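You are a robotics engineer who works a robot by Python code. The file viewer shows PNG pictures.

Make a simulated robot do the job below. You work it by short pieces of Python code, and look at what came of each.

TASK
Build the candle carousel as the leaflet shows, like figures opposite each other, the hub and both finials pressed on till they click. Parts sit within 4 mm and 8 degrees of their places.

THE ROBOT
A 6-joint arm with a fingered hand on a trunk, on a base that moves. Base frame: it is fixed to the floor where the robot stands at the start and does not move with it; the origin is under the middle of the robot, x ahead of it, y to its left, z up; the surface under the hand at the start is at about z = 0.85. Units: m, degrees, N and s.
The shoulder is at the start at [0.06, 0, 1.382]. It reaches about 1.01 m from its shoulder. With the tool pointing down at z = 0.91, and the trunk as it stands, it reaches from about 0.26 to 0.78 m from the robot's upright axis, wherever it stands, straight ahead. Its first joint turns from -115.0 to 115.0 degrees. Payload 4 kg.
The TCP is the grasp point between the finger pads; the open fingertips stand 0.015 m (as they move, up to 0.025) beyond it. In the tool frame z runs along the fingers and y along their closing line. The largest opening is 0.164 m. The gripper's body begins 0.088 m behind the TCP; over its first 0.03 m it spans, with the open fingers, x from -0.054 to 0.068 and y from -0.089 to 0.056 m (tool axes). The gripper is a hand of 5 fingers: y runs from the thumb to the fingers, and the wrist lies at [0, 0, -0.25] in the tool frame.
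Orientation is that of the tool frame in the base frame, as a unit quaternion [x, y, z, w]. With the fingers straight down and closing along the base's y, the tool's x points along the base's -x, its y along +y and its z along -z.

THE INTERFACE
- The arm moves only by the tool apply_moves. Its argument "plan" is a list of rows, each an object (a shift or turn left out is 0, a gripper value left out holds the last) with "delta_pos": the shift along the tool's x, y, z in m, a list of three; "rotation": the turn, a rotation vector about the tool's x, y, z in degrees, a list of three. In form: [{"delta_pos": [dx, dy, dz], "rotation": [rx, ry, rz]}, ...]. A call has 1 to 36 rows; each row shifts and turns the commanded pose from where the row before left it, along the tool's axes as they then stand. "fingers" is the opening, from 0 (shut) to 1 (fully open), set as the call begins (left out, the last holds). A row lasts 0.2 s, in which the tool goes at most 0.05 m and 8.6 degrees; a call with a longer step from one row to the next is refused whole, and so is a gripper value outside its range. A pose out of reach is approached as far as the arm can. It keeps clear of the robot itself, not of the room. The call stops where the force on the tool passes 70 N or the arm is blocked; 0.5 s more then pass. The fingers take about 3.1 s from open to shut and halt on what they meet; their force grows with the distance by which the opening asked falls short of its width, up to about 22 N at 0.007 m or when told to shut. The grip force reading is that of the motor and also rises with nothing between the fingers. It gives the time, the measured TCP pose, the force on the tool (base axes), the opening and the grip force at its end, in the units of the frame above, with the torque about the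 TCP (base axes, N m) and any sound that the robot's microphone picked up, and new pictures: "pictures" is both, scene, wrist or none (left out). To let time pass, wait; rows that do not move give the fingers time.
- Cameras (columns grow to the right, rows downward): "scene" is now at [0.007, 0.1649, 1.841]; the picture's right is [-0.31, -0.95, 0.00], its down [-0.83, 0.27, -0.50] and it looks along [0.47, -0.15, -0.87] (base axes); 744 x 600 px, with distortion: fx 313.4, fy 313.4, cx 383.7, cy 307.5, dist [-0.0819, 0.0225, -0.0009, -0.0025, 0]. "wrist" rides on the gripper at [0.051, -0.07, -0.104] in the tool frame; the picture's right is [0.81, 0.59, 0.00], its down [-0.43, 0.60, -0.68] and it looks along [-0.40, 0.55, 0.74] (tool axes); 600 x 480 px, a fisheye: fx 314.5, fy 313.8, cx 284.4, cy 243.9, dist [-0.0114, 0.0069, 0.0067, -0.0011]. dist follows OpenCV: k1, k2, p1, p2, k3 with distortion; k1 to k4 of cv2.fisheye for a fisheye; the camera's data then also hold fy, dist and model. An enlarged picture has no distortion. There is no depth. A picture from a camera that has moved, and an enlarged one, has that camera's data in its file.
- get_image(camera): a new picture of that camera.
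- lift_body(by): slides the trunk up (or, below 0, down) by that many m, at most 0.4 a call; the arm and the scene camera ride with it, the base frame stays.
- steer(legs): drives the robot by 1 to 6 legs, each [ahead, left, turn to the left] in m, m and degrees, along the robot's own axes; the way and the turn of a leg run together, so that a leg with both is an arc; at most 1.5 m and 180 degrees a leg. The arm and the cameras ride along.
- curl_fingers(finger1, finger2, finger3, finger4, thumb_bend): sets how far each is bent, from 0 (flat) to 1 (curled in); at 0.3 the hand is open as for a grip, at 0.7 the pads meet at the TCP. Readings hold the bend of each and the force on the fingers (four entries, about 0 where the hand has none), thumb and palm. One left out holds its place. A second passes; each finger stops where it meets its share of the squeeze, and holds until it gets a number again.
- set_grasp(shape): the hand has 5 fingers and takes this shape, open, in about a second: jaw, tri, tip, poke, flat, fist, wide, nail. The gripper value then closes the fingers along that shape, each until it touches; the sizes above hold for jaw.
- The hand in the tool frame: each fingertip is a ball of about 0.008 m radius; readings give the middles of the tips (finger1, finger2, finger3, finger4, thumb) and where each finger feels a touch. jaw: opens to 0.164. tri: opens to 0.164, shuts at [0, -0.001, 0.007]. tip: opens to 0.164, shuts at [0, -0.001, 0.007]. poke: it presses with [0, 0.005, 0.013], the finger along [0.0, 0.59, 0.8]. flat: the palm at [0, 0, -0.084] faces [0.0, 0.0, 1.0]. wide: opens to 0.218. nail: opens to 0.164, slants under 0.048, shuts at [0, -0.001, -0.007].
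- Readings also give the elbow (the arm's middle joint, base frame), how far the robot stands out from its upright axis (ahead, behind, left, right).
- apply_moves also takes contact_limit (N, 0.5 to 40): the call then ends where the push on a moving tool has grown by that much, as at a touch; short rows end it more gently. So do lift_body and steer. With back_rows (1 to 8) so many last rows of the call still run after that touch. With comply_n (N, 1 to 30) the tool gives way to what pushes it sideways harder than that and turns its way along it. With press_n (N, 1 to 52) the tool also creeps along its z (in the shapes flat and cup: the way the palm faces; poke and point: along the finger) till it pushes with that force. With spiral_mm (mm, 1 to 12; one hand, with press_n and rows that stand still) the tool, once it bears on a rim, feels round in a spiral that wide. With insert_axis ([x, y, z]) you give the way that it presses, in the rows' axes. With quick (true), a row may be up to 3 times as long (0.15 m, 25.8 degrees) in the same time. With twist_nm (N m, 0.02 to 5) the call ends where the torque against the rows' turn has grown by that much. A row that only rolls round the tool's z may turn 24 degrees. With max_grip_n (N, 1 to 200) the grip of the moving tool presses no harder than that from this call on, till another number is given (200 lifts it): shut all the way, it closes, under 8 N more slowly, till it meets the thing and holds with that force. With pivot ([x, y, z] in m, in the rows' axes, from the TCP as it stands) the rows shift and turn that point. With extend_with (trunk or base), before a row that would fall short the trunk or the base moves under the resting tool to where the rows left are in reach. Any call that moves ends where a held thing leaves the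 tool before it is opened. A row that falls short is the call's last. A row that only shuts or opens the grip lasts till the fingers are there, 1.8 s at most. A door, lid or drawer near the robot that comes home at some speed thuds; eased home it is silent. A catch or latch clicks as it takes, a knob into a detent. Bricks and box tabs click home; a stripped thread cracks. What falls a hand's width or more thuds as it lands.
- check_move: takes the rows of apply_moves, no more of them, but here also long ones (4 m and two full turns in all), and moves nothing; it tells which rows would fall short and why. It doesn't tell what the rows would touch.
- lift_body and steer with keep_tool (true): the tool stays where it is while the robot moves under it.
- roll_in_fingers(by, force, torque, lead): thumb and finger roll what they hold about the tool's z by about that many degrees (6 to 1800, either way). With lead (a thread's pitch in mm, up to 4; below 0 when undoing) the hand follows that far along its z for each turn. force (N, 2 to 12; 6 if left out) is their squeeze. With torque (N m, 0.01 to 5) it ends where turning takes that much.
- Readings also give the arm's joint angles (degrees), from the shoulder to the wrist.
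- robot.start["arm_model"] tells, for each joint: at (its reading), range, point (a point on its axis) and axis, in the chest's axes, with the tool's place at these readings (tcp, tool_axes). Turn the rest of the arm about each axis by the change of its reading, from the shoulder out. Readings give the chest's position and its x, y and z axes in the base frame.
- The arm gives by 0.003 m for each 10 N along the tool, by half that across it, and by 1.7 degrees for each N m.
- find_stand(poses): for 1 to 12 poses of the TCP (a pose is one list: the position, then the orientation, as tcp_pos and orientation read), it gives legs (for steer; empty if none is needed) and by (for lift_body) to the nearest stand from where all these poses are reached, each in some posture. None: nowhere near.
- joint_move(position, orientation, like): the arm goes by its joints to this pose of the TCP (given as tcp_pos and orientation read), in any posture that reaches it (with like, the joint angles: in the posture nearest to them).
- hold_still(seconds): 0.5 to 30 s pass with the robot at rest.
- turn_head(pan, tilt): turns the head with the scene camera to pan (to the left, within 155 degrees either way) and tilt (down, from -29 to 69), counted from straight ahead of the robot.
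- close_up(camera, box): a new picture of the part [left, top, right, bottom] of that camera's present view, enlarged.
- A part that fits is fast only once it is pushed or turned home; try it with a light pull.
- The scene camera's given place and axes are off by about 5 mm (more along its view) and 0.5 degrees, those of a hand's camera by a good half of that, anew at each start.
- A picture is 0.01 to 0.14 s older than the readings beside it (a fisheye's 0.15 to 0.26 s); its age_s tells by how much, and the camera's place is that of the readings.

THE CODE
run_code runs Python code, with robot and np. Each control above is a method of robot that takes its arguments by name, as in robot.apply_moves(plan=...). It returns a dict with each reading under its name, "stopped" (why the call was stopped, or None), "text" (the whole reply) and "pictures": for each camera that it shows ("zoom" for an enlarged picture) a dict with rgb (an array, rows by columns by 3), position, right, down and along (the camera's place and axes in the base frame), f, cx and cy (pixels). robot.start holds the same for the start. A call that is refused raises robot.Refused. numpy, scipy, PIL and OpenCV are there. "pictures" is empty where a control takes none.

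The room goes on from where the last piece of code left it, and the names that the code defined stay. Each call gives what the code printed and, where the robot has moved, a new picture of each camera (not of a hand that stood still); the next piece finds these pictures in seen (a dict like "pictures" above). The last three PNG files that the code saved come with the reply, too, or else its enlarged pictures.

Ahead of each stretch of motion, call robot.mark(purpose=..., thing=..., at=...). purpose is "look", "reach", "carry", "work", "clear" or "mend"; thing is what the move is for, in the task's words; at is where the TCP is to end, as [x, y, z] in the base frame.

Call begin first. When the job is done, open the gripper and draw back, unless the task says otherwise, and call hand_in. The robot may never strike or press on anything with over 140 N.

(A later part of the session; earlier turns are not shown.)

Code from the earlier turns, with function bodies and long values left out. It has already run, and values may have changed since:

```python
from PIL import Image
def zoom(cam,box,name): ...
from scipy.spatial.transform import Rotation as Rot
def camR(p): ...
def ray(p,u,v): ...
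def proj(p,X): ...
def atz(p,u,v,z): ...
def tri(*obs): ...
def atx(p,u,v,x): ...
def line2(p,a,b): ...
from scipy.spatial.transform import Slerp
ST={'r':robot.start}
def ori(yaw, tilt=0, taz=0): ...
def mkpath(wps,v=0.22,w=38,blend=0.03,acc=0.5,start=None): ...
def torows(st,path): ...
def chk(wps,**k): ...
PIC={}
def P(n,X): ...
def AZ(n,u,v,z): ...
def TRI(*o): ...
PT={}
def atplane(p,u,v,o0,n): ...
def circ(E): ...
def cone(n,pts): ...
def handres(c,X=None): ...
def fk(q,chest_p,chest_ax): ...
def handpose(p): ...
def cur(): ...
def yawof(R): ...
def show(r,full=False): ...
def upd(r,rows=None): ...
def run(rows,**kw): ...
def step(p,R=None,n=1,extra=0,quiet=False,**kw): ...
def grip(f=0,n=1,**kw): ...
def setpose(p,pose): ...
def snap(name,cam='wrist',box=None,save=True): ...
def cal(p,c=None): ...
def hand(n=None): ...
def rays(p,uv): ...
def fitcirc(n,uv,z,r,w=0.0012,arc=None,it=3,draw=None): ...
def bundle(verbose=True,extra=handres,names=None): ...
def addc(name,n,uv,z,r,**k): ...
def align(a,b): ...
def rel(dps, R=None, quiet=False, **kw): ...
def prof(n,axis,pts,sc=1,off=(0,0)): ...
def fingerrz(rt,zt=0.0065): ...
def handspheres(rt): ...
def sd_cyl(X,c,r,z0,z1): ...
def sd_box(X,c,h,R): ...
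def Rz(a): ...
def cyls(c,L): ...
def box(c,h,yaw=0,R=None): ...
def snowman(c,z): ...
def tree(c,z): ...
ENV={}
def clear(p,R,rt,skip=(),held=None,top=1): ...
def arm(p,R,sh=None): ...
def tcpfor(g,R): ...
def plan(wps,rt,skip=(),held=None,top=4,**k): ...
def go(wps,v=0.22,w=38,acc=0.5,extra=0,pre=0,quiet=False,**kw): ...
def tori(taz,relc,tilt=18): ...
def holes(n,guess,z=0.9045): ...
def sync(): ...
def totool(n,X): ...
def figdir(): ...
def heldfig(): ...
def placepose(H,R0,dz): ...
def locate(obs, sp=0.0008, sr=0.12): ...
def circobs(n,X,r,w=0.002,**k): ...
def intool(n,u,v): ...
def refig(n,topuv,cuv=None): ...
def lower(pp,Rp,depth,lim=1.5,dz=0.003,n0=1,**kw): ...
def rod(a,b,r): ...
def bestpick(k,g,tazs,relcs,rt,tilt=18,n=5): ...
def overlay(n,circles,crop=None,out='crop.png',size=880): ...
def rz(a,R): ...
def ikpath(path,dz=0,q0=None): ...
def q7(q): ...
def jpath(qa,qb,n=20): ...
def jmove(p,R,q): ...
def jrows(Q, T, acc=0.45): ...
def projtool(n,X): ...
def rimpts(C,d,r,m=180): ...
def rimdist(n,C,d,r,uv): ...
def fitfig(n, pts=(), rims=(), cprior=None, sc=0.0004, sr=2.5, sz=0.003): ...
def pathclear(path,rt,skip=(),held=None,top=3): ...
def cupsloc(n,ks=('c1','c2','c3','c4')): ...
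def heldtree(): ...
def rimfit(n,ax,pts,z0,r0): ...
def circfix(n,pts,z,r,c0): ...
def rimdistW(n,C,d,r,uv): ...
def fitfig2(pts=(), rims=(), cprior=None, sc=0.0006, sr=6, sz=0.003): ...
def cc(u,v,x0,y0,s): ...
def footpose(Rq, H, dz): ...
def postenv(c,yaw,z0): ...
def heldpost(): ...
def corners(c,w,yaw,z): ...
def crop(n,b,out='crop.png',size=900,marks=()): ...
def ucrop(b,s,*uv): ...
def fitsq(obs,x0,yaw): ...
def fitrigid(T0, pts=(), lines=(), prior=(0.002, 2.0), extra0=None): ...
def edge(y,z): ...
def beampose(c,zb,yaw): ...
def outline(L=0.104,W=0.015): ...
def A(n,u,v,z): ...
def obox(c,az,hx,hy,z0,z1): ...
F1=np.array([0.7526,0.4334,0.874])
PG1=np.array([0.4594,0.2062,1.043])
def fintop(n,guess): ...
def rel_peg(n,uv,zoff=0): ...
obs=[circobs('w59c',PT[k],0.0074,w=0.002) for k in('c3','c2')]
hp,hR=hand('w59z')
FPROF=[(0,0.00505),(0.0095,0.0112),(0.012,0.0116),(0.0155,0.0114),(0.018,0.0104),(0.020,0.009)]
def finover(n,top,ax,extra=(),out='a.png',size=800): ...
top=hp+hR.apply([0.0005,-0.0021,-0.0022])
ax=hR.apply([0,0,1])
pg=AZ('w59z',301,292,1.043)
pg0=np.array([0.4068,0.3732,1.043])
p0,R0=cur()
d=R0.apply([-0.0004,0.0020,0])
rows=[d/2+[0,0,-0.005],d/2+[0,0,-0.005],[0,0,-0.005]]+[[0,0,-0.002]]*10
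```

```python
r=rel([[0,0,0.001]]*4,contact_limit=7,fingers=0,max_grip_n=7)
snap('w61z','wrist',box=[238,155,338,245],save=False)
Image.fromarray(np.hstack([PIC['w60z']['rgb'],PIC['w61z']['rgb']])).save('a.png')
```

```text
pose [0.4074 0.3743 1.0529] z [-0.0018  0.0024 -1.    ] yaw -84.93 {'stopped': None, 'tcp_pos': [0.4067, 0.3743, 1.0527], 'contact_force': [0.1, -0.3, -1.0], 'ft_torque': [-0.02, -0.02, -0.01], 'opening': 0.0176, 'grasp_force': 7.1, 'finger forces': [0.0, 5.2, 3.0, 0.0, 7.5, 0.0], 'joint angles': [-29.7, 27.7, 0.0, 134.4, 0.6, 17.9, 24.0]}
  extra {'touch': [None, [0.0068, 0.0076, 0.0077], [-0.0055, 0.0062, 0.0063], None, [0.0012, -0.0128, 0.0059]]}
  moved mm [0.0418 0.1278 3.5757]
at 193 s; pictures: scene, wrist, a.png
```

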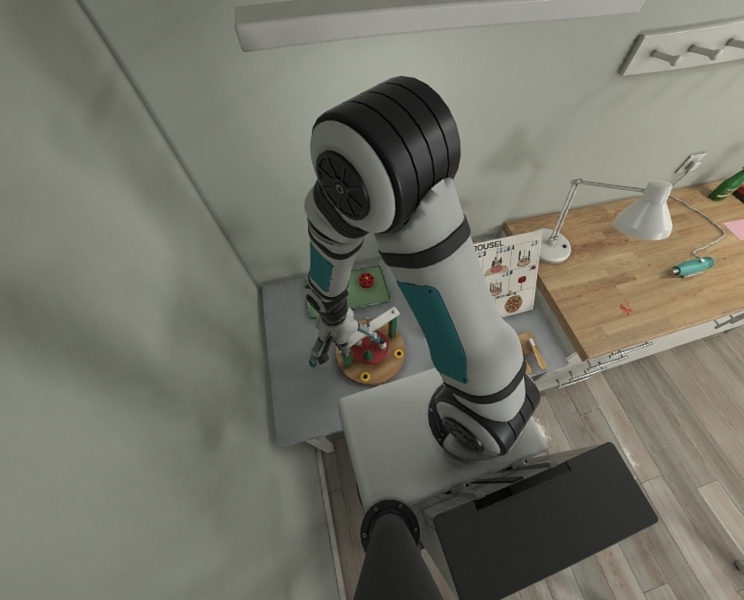

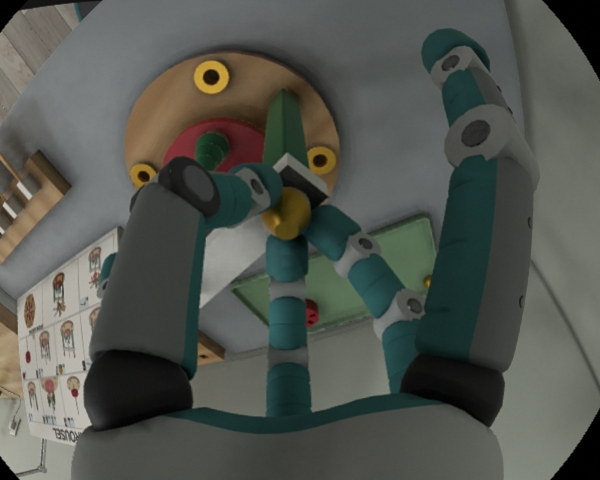

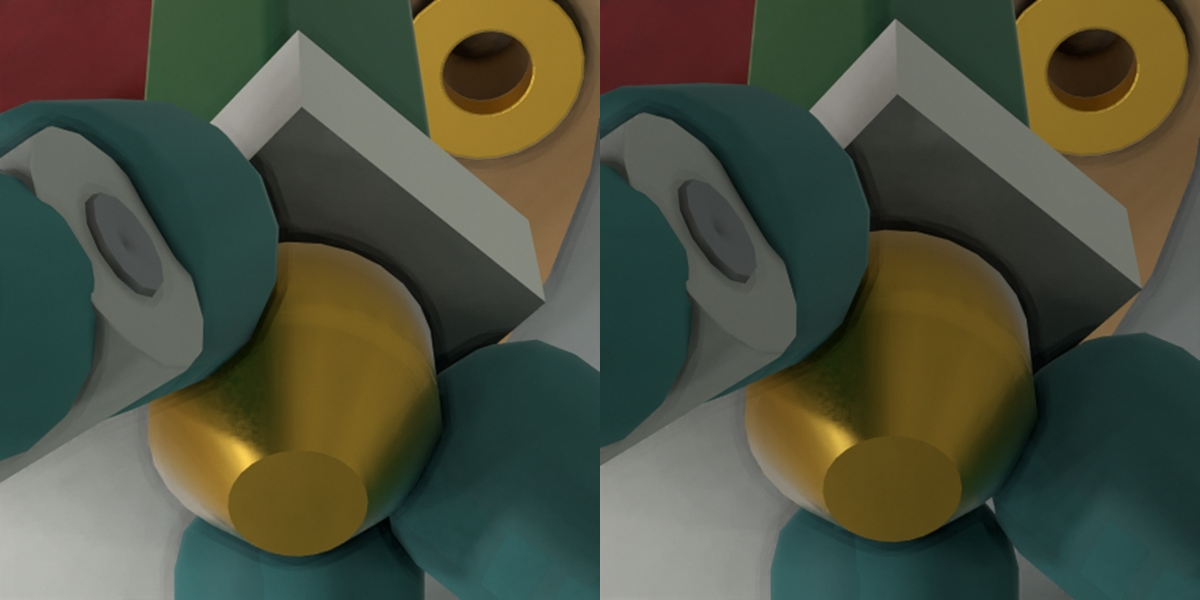

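```python
robot.mark(purpose='clear',thing='finial',at=[0.41,0.385,1.125])
r=rel([[0,0,-0.001],[0,0,-0.0008]],fingers=0,max_grip_n=4)
r=grip(0.22)
snap('w62z','wrist',box=[238,155,338,245])
```

```text
pose [0.4072 0.3743 1.0511] z [-0.0022  0.0022 -1.    ] yaw -84.93 {'stopped': None, 'tcp_pos': [0.4069, 0.3748, 1.051], 'contact_force': [-1.0, -0.1, 1.6], 'ft_torque': [0.0, -0.01, -0.01], 'opening': 0.0177, 'grasp_force': 4.0, 'finger forces': [0.0, 3.5, 1.4, 0.1, 5.0, 0.0], 'joint angles': [-29.7, 27.9, 0.0, 134.3, 0.6, 17.7, 24.0]}
  extra {'touch': [None, [0.007, 0.0073, 0.0069], [-0.0064, 0.0063, 0.0058], None, [0.0003, -0.0131, 0.0064]]}
  moved mm [-0.2183  0.0699 -1.7936]
pose [0.407  0.3743 1.051 ] z [-0.0025  0.0021 -1.    ] yaw -84.93 {'stopped': None, 'tcp_pos': [0.4068, 0.3747, 1.0507], 'contact_force': [0.6, -0.6, -0.4], 'ft_torque': [0.02, 0.0, 0.02], 'opening': 0.0345, 'grasp_force': 0.1, 'finger forces': [0.0, 0.1, 0.1, 0.1, 0.0, 0.1], 'joint angles': [-29.7, 27.9, 0.0, 134.3, 0.7, 17.7, 23.9]}
  extra {'mean force': [0.15, 0.01, 0.39]}
  tips [[0.109, -0.0347, -0.0065], [0.0162, 0.0211, 0.0073], [-0.0162, 0.0211, 0.0064], [-0.1122, -0.0356, -0.0097], [0.0003, -0.0262, 0.0076]]
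at 195 s; pictures: scene, wrist, w62z.png
```

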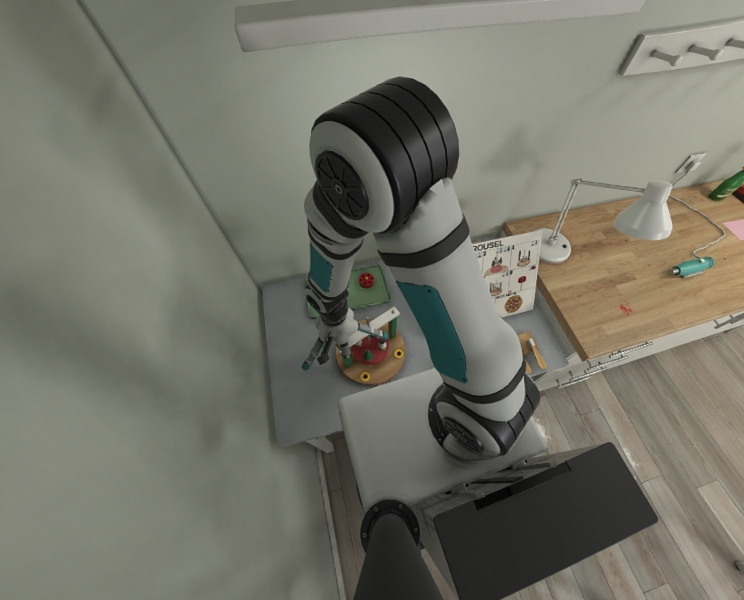

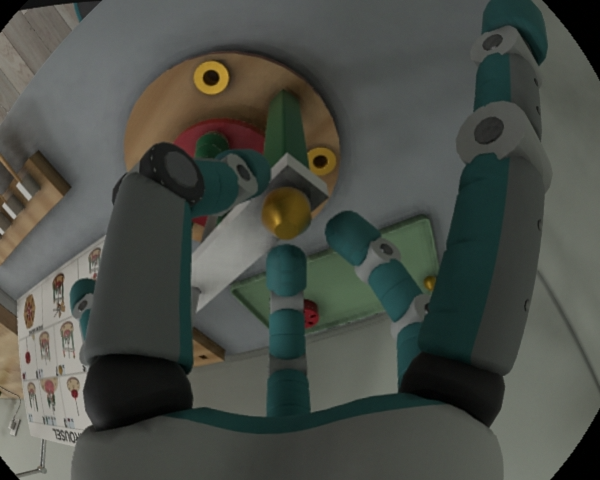

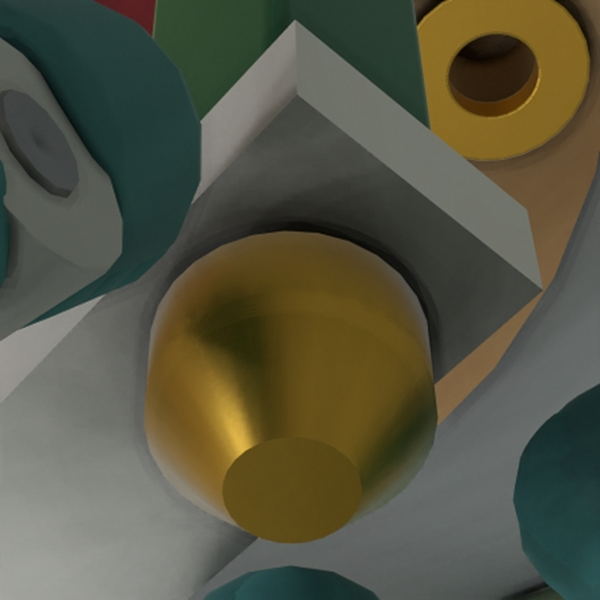

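```python
snap('w62f','wrist',box=[395,255,455,315],save=False)
crop('w48f',(200,150,420,520),out='a.png',size=600)
p0,R0=cur()
RT=np.array([0.116,0.026,0.026,0.116,0.026])
wps=[(p0+[0.002,0.008,0.075],R0,0.15),(np.r_[0.6,0.42,1.10],ori(-100)),(np.r_[F1[:2]-[0.002,0],0.97],ori(-108)),(np.r_[F1[:2]-[0.002,0],0.903],ori(-108),0.12)]
plan(wps,RT,top=6)
print('left outer',[AZ('w48f',u,v,0.866) for u,v in[(273,2),(330,230),(365,360)]])
print('left inner',[AZ('w48f',u,v,0.866) for u,v in[(250,2),(310,230),(349,370)]])
print('back outer',[AZ('w48f',u,v,0.866) for u,v in[(215,487),(315,438)]])
print('back inner',[AZ('w48f',u,v,0.866) for u,v in[(215,474),(305,431)]])
```

```text
clearance [(4.1, 'beam', 2, 0), (4.7, 'finA', 2, 1), (11.1, 'post2', 4, 0), (13.5, 'shaft', 3, 5), (14.7, 'wall', 1, 16), (19.5, 'fin1', 4, 18)]
18 rows; every row is in reach
left outer [array([0.7141, 0.453 , 0.866 ]), array([0.7475, 0.4507, 0.866 ]), array([0.7715, 0.4494, 0.866 ])]
left inner [array([0.7123, 0.451 , 0.866 ]), array([0.7458, 0.4488, 0.866 ]), array([0.7717, 0.4473, 0.866 ])]
back outer [array([0.7806, 0.4264, 0.866 ]), array([0.781 , 0.4405, 0.866 ])]
back inner [array([0.7781, 0.4272, 0.866 ]), array([0.7787, 0.4398, 0.866 ])]
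at 195 s; pictures: scene, wrist, a.png
```

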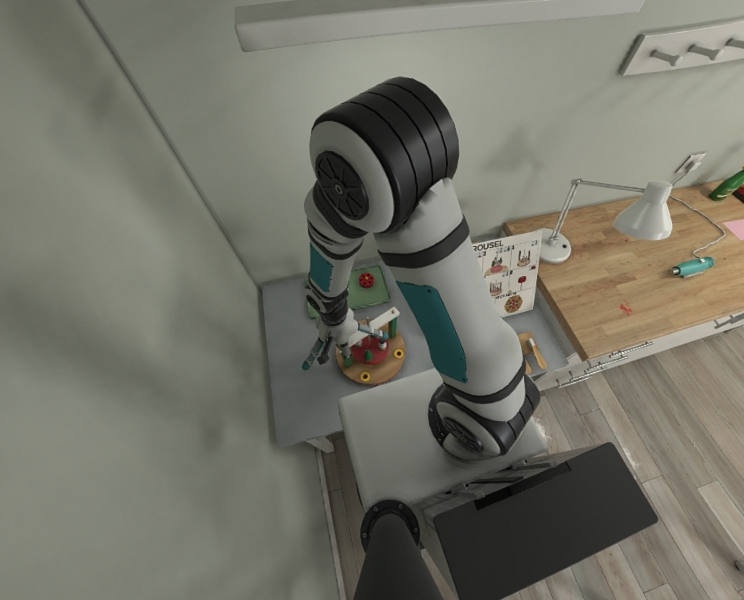

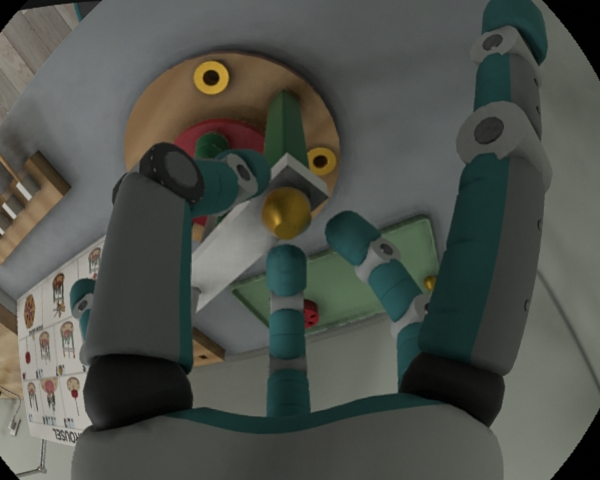

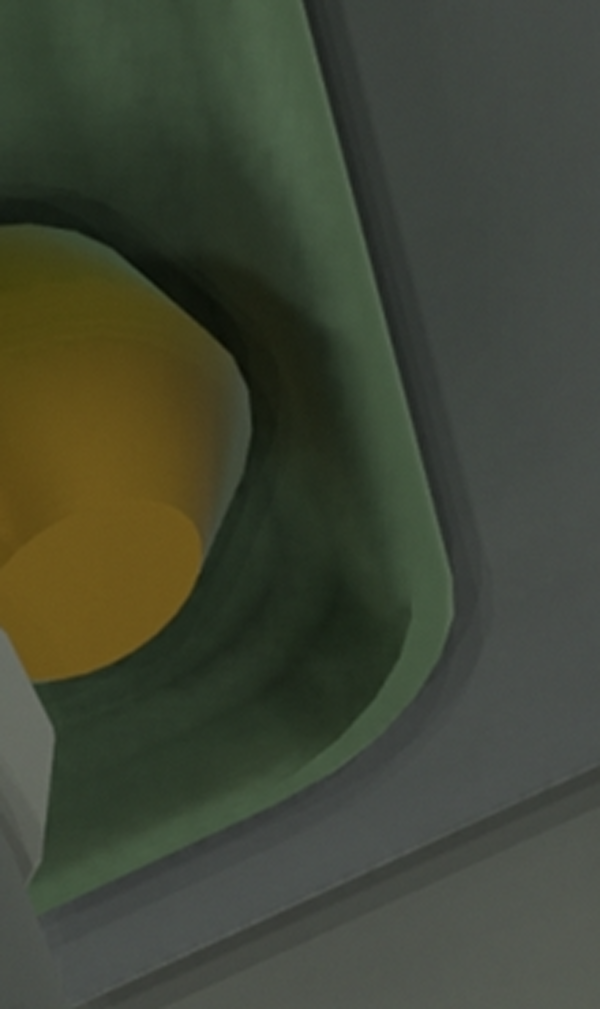

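```python
p0,R0=cur()
go([(p0+[-0.001,0.0,0.03],R0,0.12),(p0+[0.002,0.008,0.075],R0,0.15)],acc=0.35,quiet=True) if False else None
robot.mark(purpose='reach',thing='finial',at=[0.7496,0.4324,0.8745])
HF1=np.array([0.7496,0.4324,0.896])
wps=[(p0+[-0.001,0,0.03],R0,0.12),(p0+[0.002,0.008,0.078],R0,0.18),(np.r_[0.6,0.42,1.10],ori(-100)),(np.r_[HF1[:2]-[0.003,0],0.97],ori(-108)),(HF1,ori(-108),0.12)]
plan(wps,RT,top=6)
go(wps)
snap('w63','wrist',box=[218,135,358,260])
```

```text
clearance [(4.1, 'beam', 2, 0), (4.6, 'finA', 2, 1), (11.1, 'post2', 4, 0), (13.9, 'fin1', 1, 18), (14.9, 'trayrim3', 1, 18), (15.4, 'shaft', 3, 5)]
18 rows; every row is in reach
pose [0.7509 0.4303 0.8974] z [ 0.0034 -0.0087 -1.    ] yaw -108.25 {'stopped': None, 'tcp_pos': [0.7513, 0.4298, 0.8979], 'contact_force': [0.5, 0.5, -0.3], 'ft_torque': [-0.01, 0.0, -0.02], 'opening': 0.0345, 'grasp_force': 0.0, 'finger forces': [0.0, 0.0, 0.1, 0.0, 0.1, 0.0], 'joint angles': [-20.0, 85.6, 0.0, 42.9, -0.5, 51.4, 38.5]}
  err mm [ 1.2683 -2.0928  1.3972] deg [-0.4954 -0.1933 -0.2513]
at 200 s; pictures: scene, wrist, w63.png
```

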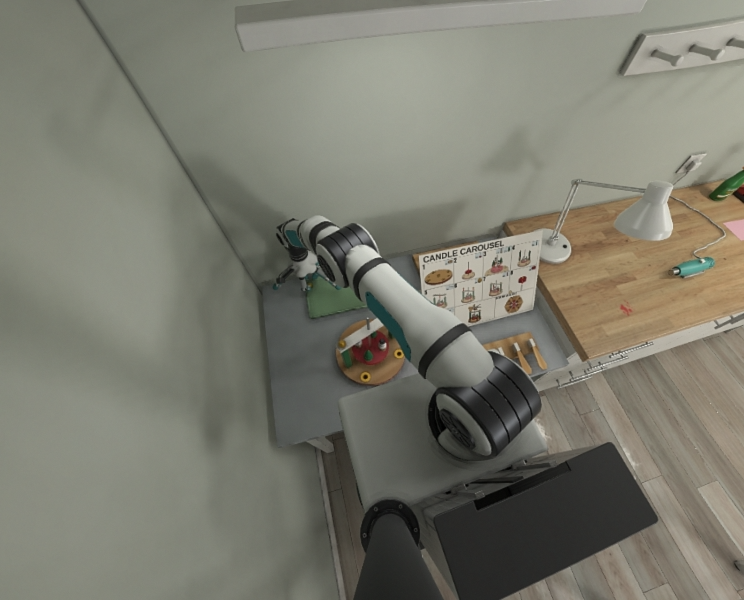

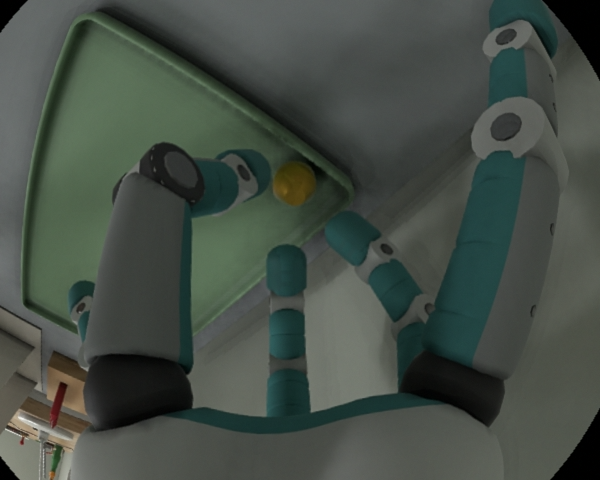

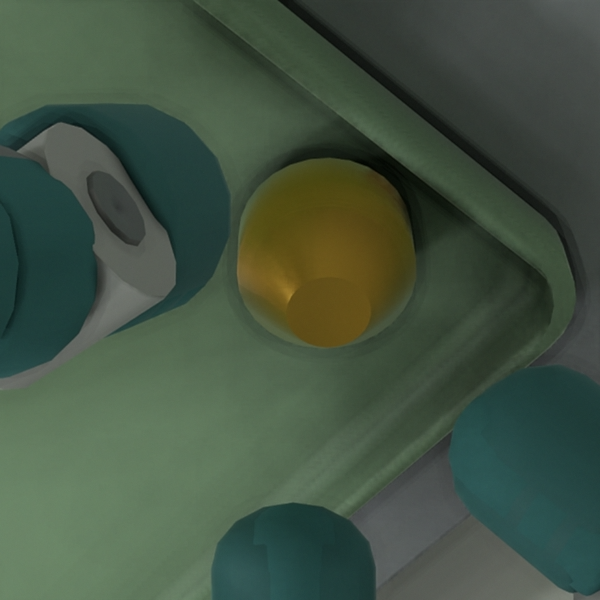

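```python
o=circobs('w63',F1,0.00505,w=0.002)
locate([o],sr=0.05);hp,hR=hand('w63');print(hp)
print('left inner',[AZ('w63',u,v,0.866) for u,v in[(195,2),(400,165),(535,270)]])
print('back inner',[AZ('w63',u,v,0.866) for u,v in[(548,325),(340,503)]],'outer',AZ('w63',360,509,0.866),AZ('w63',560,337,0.866))
tips=np.array(ST['r']['fingertips']);print(tips)
f2=np.array([0.7700,0.4388,0.868])
overlay('w63',[(f2,0.008,(255,0,0)),(np.r_[F1[:2],0.866],0.010,(0,255,255)),(np.r_[f2[:2],0.866],0.0077,(0,0,255))],out='a.png')
```

```text
w63 [328.  312.6] [0.7532 0.4329 0.874 ] 5.06 0.96
locate ('wrist', 104) [-0.45  0.27 -0.34] [ 0.  0. -0.] res mm [0.04]
[0.7504 0.4306 0.897 ]
left inner [array([0.7209, 0.4524, 0.866 ]), array([0.7505, 0.4504, 0.866 ]), array([0.7731, 0.4491, 0.866 ])]
back inner [array([0.7802, 0.444 , 0.866 ]), array([0.7776, 0.4037, 0.866 ])] outer [0.7807 0.4044 0.866 ] [0.7828 0.4435 0.866 ]
[[ 0.1124 -0.0372 -0.0103]
 [ 0.0162  0.0211  0.0073]
 [-0.0162  0.0211  0.0064]
 [-0.1129 -0.0363 -0.0113]
 [ 0.0003 -0.0262  0.0076]]
at 200 s; pictures: a.png
```

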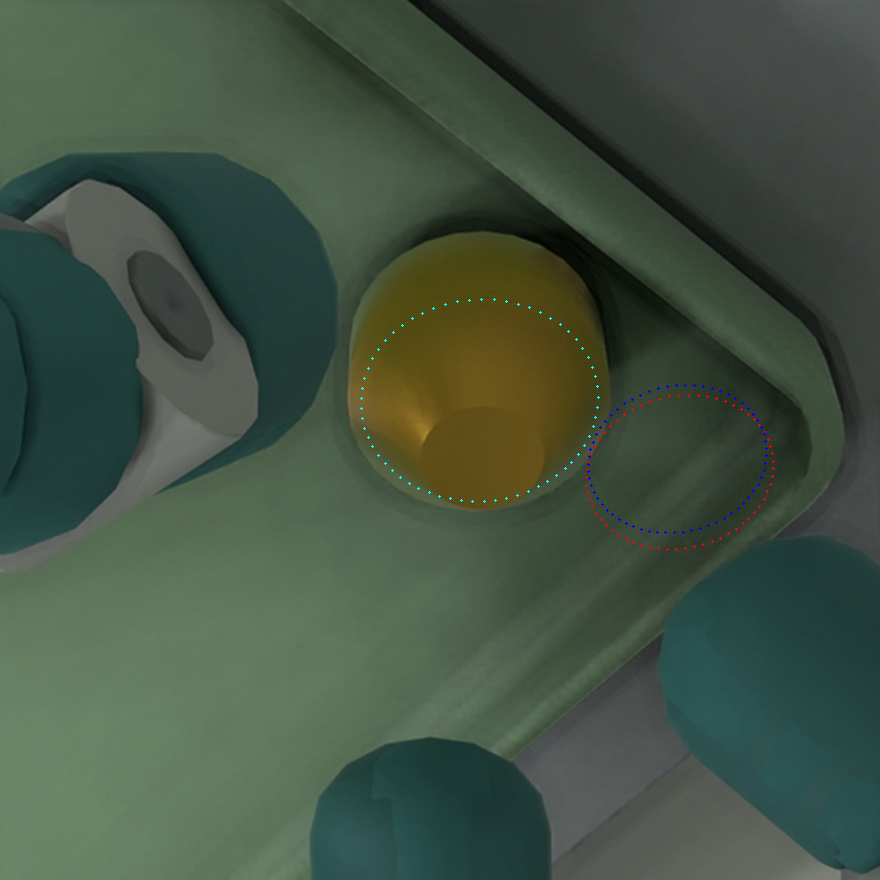

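```python
sync()
r=lower(np.array([0.7501,0.4322,0.890]),ori(-108),0.016,lim=2.5,dz=0.003,n0=3,fingers=0.17);print(r['fingertips'])
snap('w64','wrist',box=[228,155,368,275])
```

```text
pose [0.75   0.4325 0.8741] z [ 0.0021 -0.0006 -1.    ] yaw -107.84 {'stopped': None, 'tcp_pos': [0.7499, 0.4323, 0.8743], 'contact_force': [-0.6, 0.1, 0.2], 'ft_torque': [0.02, -0.02, 0.0], 'opening': 0.0268, 'grasp_force': 0.2, 'finger forces': [0.0, 0.0, 0.0, 0.0, 0.1, 0.0], 'joint angles': [-20.0, 89.4, 0.0, 38.9, 0.0, 51.4, 37.7]}
  sank mm [ -0.0555   0.2744 -15.8971]
[[0.1129, -0.0361, -0.0099], [0.0125, 0.0185, 0.0056], [-0.0129, 0.0177, 0.0066], [-0.1127, -0.0365, -0.0105], [-0.0007, -0.0221, 0.007]]
at 202 s; pictures: scene, wrist, w64.png
```

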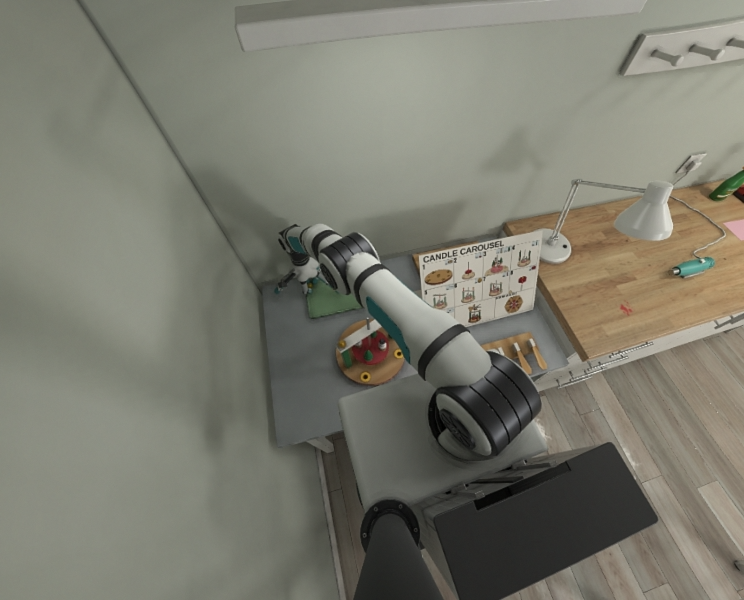

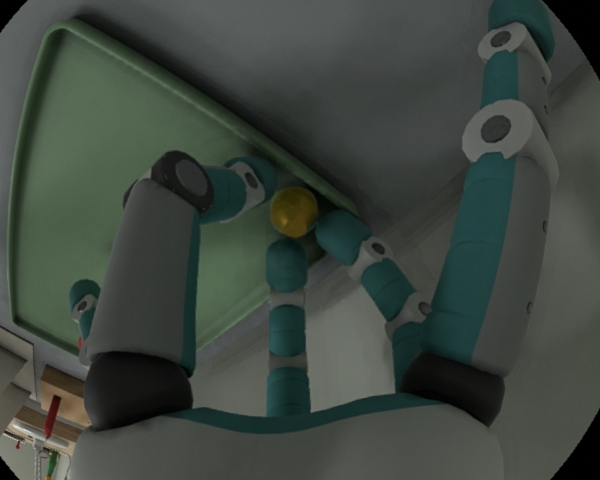

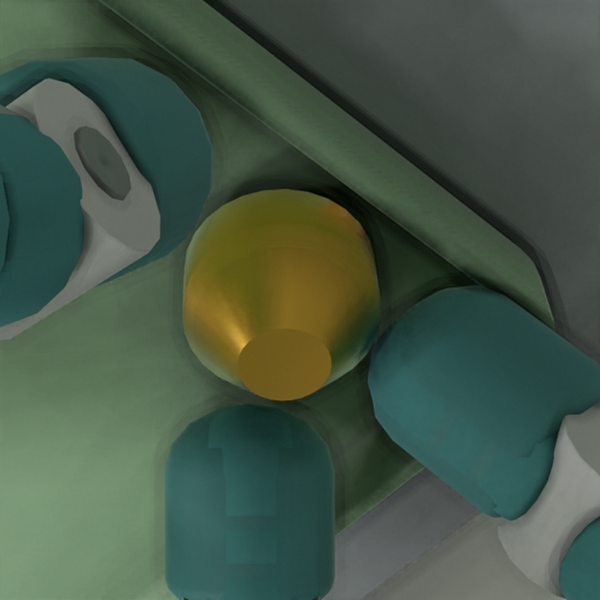

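```python
r=rel([[0.0015,0.0005,-0.0005]],fingers=0,max_grip_n=10)
for i in range(2):
    if r['grasp_force']<7: r=grip(0)
snap('w65','wrist',box=[238,155,338,245])
```

```text
pose [0.7519 0.4329 0.8738] z [ 0.0036 -0.0005 -1.    ] yaw -107.76 {'stopped': None, 'tcp_pos': [0.7529, 0.4321, 0.8742], 'contact_force': [-0.7, -0.9, 1.7], 'ft_torque': [-0.01, -0.01, -0.02], 'opening': 0.0147, 'grasp_force': 4.6, 'finger forces': [0.1, 1.1, 1.3, 0.0, 2.2, 0.0], 'joint angles': [-20.0, 90.0, 0.0, 37.6, 0.0, 52.0, 37.6]}
  extra {'touch': [None, [0.0072, 0.0086, 0.0086], [-0.0058, 0.0084, 0.0073], None, [0.0004, -0.0104, 0.0089]]}
  moved mm [ 1.813   0.3969 -0.3315]
pose [0.752  0.4328 0.8738] z [ 0.0044 -0.0005 -1.    ] yaw -107.72 {'stopped': None, 'tcp_pos': [0.7528, 0.4322, 0.8739], 'contact_force': [0.5, -0.5, 0.4], 'ft_torque': [0.0, -0.04, 0.01], 'opening': 0.0191, 'grasp_force': 7.7, 'finger forces': [0.0, 4.5, 3.8, 0.0, 6.7, 0.1], 'joint angles': [-20.0, 90.0, 0.0, 37.6, 0.0, 52.0, 37.6]}
  extra {'mean force': [-0.13, -0.07, -0.07], 'touch': [None, [0.0067, 0.0101, 0.0073], [-0.0062, 0.0092, 0.006], None, [0.0005, -0.0091, 0.0073]]}
  tips [[0.1028, -0.0342, -0.0015], [0.0105, 0.0143, 0.0054], [-0.0102, 0.0131, 0.0058], [-0.1023, -0.0329, -0.0038], [0.0005, -0.0166, 0.0053]]
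at 204 s; pictures: scene, wrist, w65.png
```

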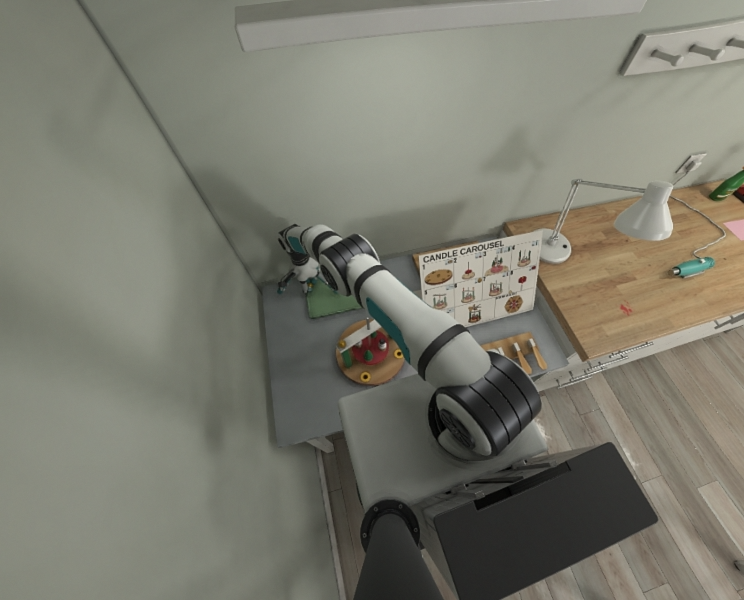

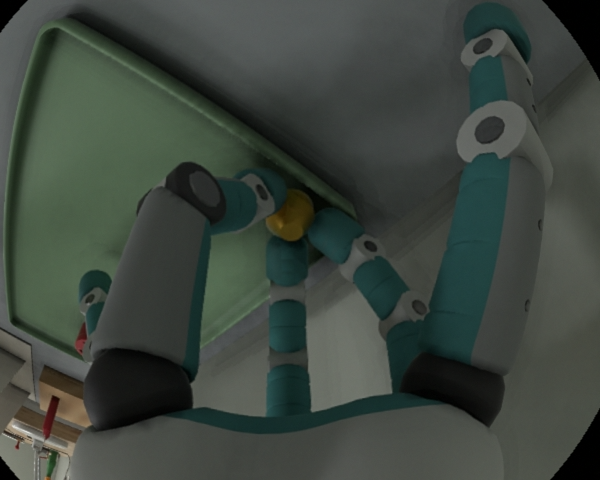

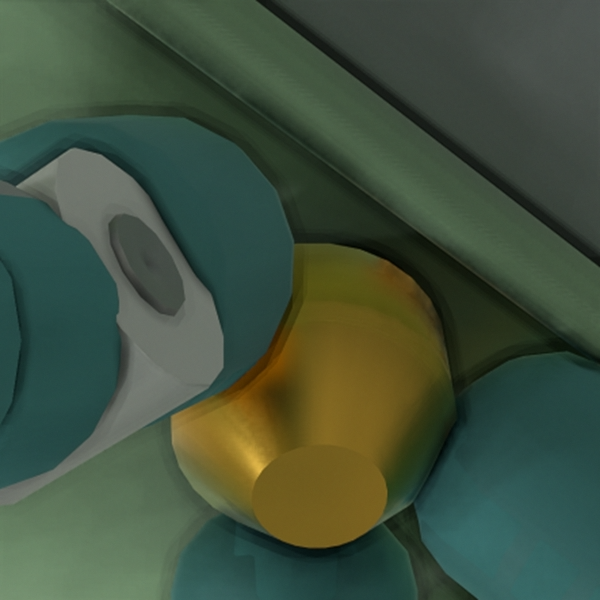

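```python
ENV.pop('fin1',None)
robot.mark(purpose='carry',thing='finial',at=[0.459,0.206,1.051])
p0,R0=cur()
RTt=np.array([0.10,0.0165,0.0165,0.10,0.0165])
wps=[(p0+[-0.003,-0.002,0.04],R0,0.1),(np.r_[0.64,0.31,1.09],ori(-118)),(np.r_[PG1[:2]+[0.035,-0.005],1.125],ori(-128)),(np.r_[PG1[:2],1.087],ori(-128),0.1)]
plan(wps,RTt,held=np.array([[0,0,0.009,0.010,9]]),top=6)
print(clear(np.r_[PG1[:2],1.049],ori(-128),handspheres(RTt),top=5),clear(np.r_[PG1[:2],1.049],ori(-128),handspheres(np.array([0.116,0.026,0.026,0.116,0.026])),top=5))
```

```text
clearance [(-2.1, 'trayrim3', 1, 0), (0.1, 'trayrim0', 1, 0), (0.8, 'table', 9, 0), (17.1, 'wall', 5, 0), (25.0, 'post1', 9, 18), (35.0, 'beam', 9, 18)]
18 rows; every row is in reach
[(0.5, 'beam', 4), (2.9, 'post1', 4), (39.0, 'shaft', 4), (79.5, 'figB', 0), (84.1, 'figC', 4)] [(0.6, 'beam', 4), (12.3, 'post1', 4), (35.8, 'shaft', 4), (79.4, 'leaflet', 2), (80.4, 'figC', 4)]
at 204 s; pictures: scene, wrist
```

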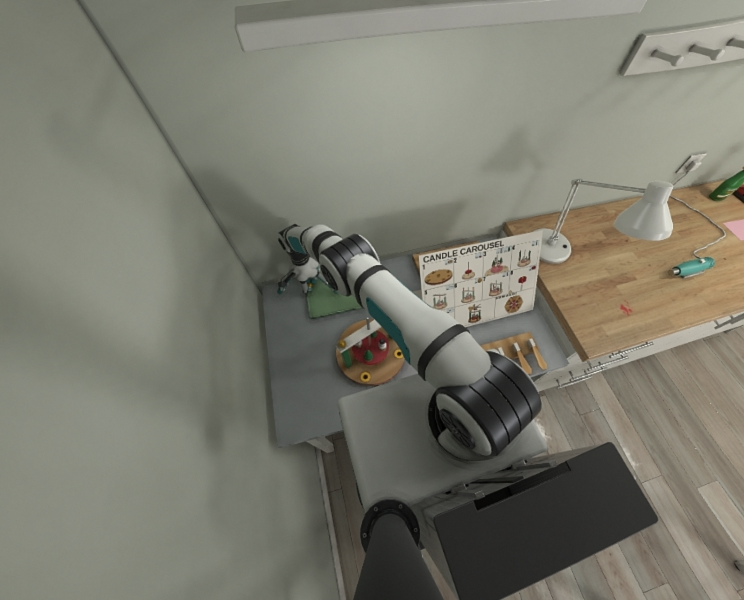

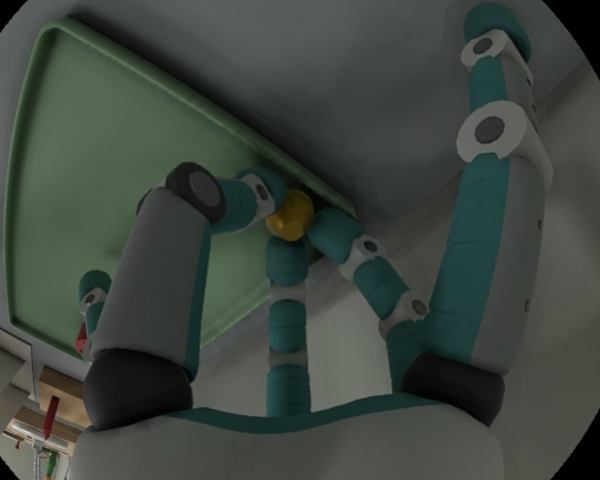

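```python
go(wps)
snap('w66z','wrist',box=[238,135,338,245]);snap('w66','wrist',save=False)
for k in('c1','c2','c3','c4'):print(k,P('w66',PT[k]))
```

```text
pose [0.4588 0.2059 1.0876] z [-0.0039  0.0049 -1.    ] yaw -128.11 {'stopped': None, 'tcp_pos': [0.4581, 0.2057, 1.088], 'contact_force': [0.0, -0.1, 0.2], 'ft_torque': [0.0, 0.03, 0.0], 'opening': 0.0181, 'grasp_force': 10.0, 'finger forces': [0.0, 6.1, 5.4, 0.0, 8.3, 0.0], 'joint angles': [-1.7, 22.2, 0.0, 134.5, 1.0, 23.6, 38.8]}
  extra {'touch': [None, [0.0074, 0.0098, 0.0063], [-0.0041, 0.0087, 0.0059], None, [0.0006, -0.0096, 0.0072]]}
  err mm [-0.6194 -0.3458  0.5864] deg [ 0.2815  0.2242 -0.1125]
c1 [352.1286  76.5291]
c2 [355.2041 -52.2533]
c3 [205.8831 -47.173 ]
c4 [218.1597  80.7027]
at 208 s; pictures: scene, wrist, w66z.png
```

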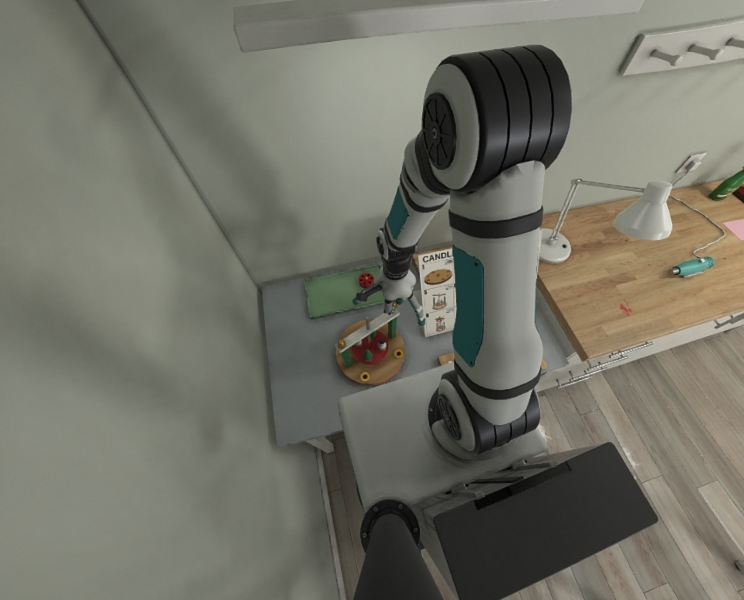

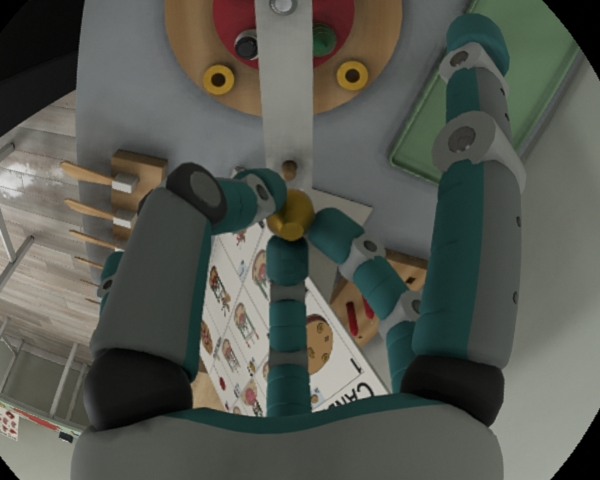

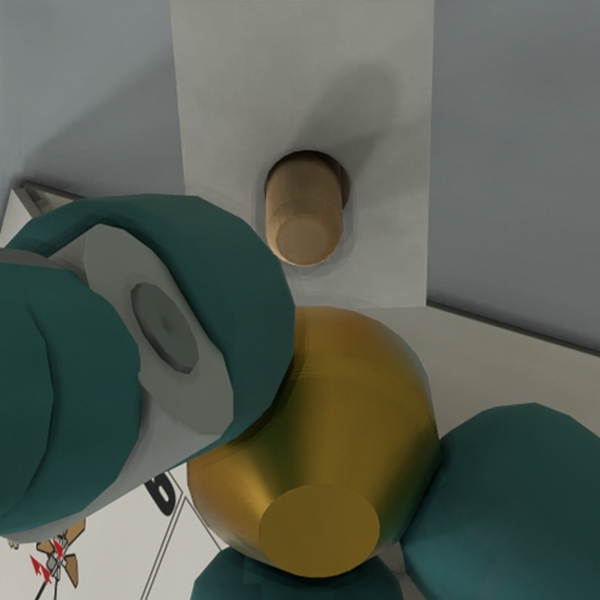

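```python
snap('w66c','wrist',box=[195,50,380,105],save=False)
obs=[circobs('w66c',PT[k],0.0074,w=0.002) for k in('c1','c4')]
locate(obs,sr=0.05)
hp,hR=hand('w66z');print(hp)
fintop('w66z',hp+hR.apply([0.001,0.001,-0.002]))
u,c,rr,q=fitcirc('w66z',(302,240),1.043,0.003,w=0.0008);print(u,c,rr,q,'tool',totool('w66z',c)*1000)
uu=P('sfull',PG1);snap('s66','scene',box=[uu[0]-8,uu[1]-8,uu[0]+10,uu[1]+8],save=False)
snap('w66r','wrist',box=[55,140,175,270],save=False)
top=hp+hR.apply([0.0010,0.0008,-0.0016]);ax=hR.apply([0,0,1])
finover('w66z',top,ax,extra=[(c,0.003,(0,0,255)),(c-[0,0,0.011],0.0037,(0,0,255))],size=700)
overlay('s66',[(c,0.003,(0,0,255)),(c-[0,0,0.011],0.0037,(0,0,255))],out='b.png',size=700)
Image.fromarray(PIC['w66r']['rgb']).save('c.png')
```

```text
w66c [498.5 301.7] [0.5157 0.2479 0.8762] 7.59 0.94
   w66c [ 87.4 317.3] [0.3887 0.2072 0.8765] 7.55 0.92
locate ('wrist', 109) [-0.08 -0.8  -0.53] [-0.01  0.    0.01] res mm [0.12 0.13]
[0.4587 0.205  1.0871]
w66z top [0.46   0.2052 1.088 ] tool [ 0.91  0.95 -0.98] q 0.9 at fixed z [ 1.02  0.79 -1.2 ]
[304.5115 239.328 ] [0.4591 0.2063 1.043 ] 0.002990591652443349 0.6805555555555556 tool [ 1.1806 -0.204  44.0736]
at 208 s; pictures: a.png, b.png, c.png
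```

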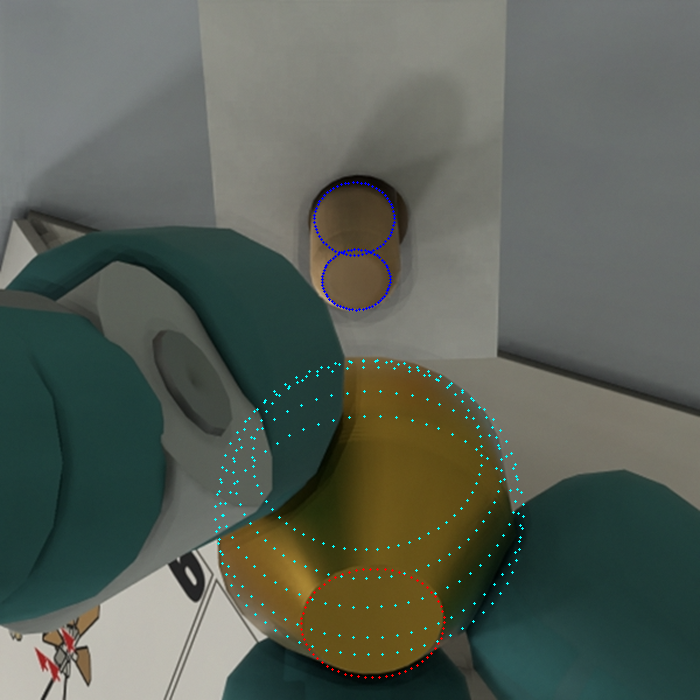

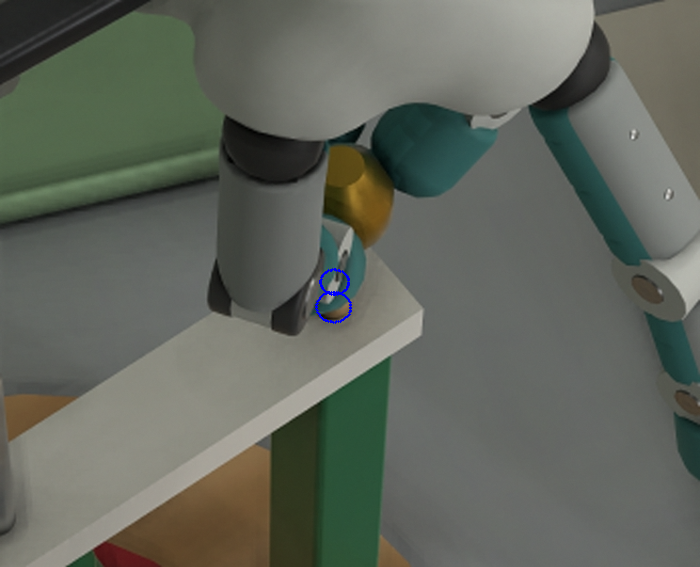

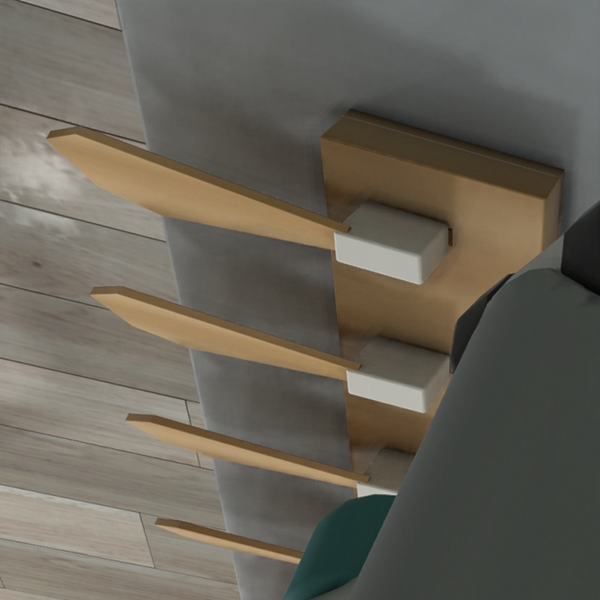

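```python
robot.mark(purpose='work',thing='finial',at=[0.458,0.2062,1.051])
sync();p0,R0=cur()
tb=np.array([0.0008,0.0008,0.0188]);Rp=ori(-128)
pp=np.array([0.4592,0.2063,1.043])-Rp.apply(tb)+[0,0,0.002];print(pp,p0)
sl=Slerp([0,1],Rot.concatenate([R0,Rp]))
path=[(np.r_[(p0+(pp-p0)*min(1,t*1.7))[:2],p0[2]+(pp[2]-p0[2])*t],sl(min(1,t*1.7))) for t in np.linspace(0,1,6)[1:]]+[(pp-[0,0,z],Rp) for z in np.arange(0.002,0.0221,0.002)]
r=run(torows((p0,R0),path),contact_limit=14,fingers=0,max_grip_n=18);show(r);print((cur()[0]-pp)*1000)
snap('w67z','wrist',box=[238,155,338,245])
```

```text
[0.4581 0.2062 1.0638] [0.4587 0.205  1.0871]
pose [0.4596 0.2075 1.0521] z [ 0.0021  0.0034 -1.    ] yaw -128.11 {'stopped': "stopped in row 15: the force on the tool changed by as much as was asked; the commanded pose now lies on the row's line, as far along as the tool got", 'tcp_pos': [0.4601, 0.207, 1.0526], 'contact_force': [0.2, -0.2, 2.9], 'ft_torque': [0.03, 0.02, -0.02], 'opening': 0.0182, 'grasp_force': 17.9, 'finger forces': [0.0, 11.9, 10.2, 0.0, 16.4, 0.0], 'joint angles': [-1.9, 28.0, 0.0, 133.6, 0.6, 18.2, 39.4]}
  extra {'touch': [None, [0.0065, 0.0096, 0.0065], [-0.0049, 0.0086, 0.0062], None, [0.0009, -0.0097, 0.0068]], 'heard': 'snap', 'stopped in row 15': "the force on the tool changed by as much as was asked; the commanded pose now lies on the row's line, as far along as the tool got"}
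[  1.4894   1.3201 -11.7164]
at 211 s; pictures: scene, wrist, w67z.png
```

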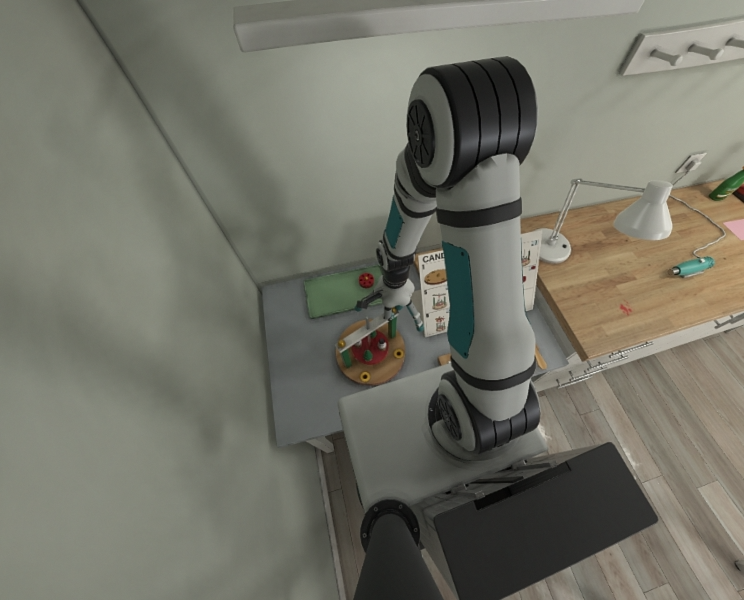

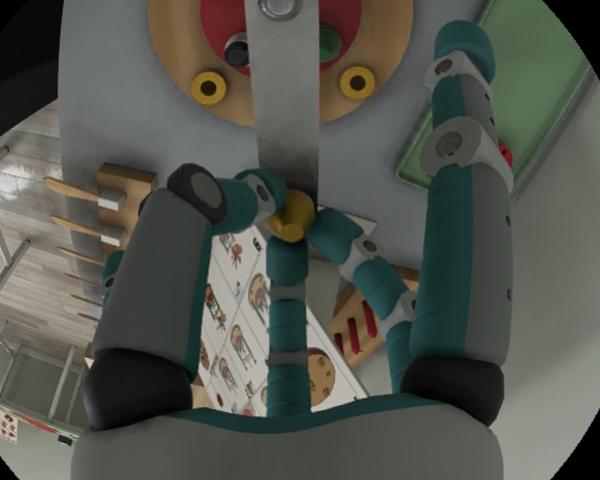

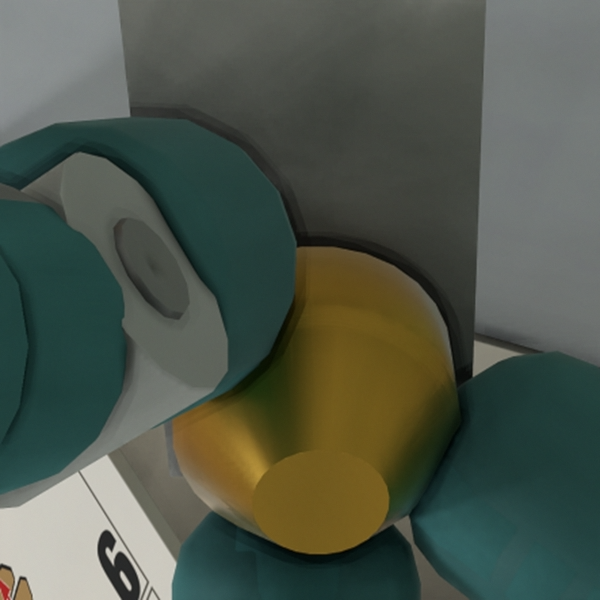

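```python
bx=[uu[0]-8,uu[1]-6,uu[0]+10,uu[1]+10]
snap('s67','scene',box=bx,save=False);snap('w67r','wrist',box=[35,150,165,290],save=False);snap('w67c','wrist',box=[185,55,385,115],save=False)
r=rel([[0,0,0.001]]*4,contact_limit=7,fingers=0,max_grip_n=7)
snap('s68','scene',box=bx,save=False);snap('w68z','wrist',box=[238,155,338,245],save=False)
Image.fromarray(np.hstack([PIC['s67']['rgb'],PIC['s68']['rgb']])).save('a.png')
Image.fromarray(np.hstack([PIC['w67z']['rgb'],PIC['w68z']['rgb']])).save('b.png')
```

```text
pose [0.4592 0.2069 1.0555] z [ 0.0016  0.0022 -1.    ] yaw -128.12 {'stopped': None, 'tcp_pos': [0.4592, 0.2063, 1.0548], 'contact_force': [0.1, -0.6, 0.2], 'ft_torque': [0.01, -0.02, -0.01], 'opening': 0.0183, 'grasp_force': 7.0, 'finger forces': [0.0, 5.0, 3.8, 0.0, 5.8, 0.0], 'joint angles': [-1.9, 27.5, 0.0, 133.8, 0.5, 18.5, 39.4]}
  extra {'touch': [None, [0.0064, 0.009, 0.0066], [-0.005, 0.009, 0.0058], None, [0.0011, -0.0108, 0.0069]]}
  moved mm [-0.3638 -0.5463  3.3776]
at 213 s; pictures: scene, wrist, a.png, b.png
```

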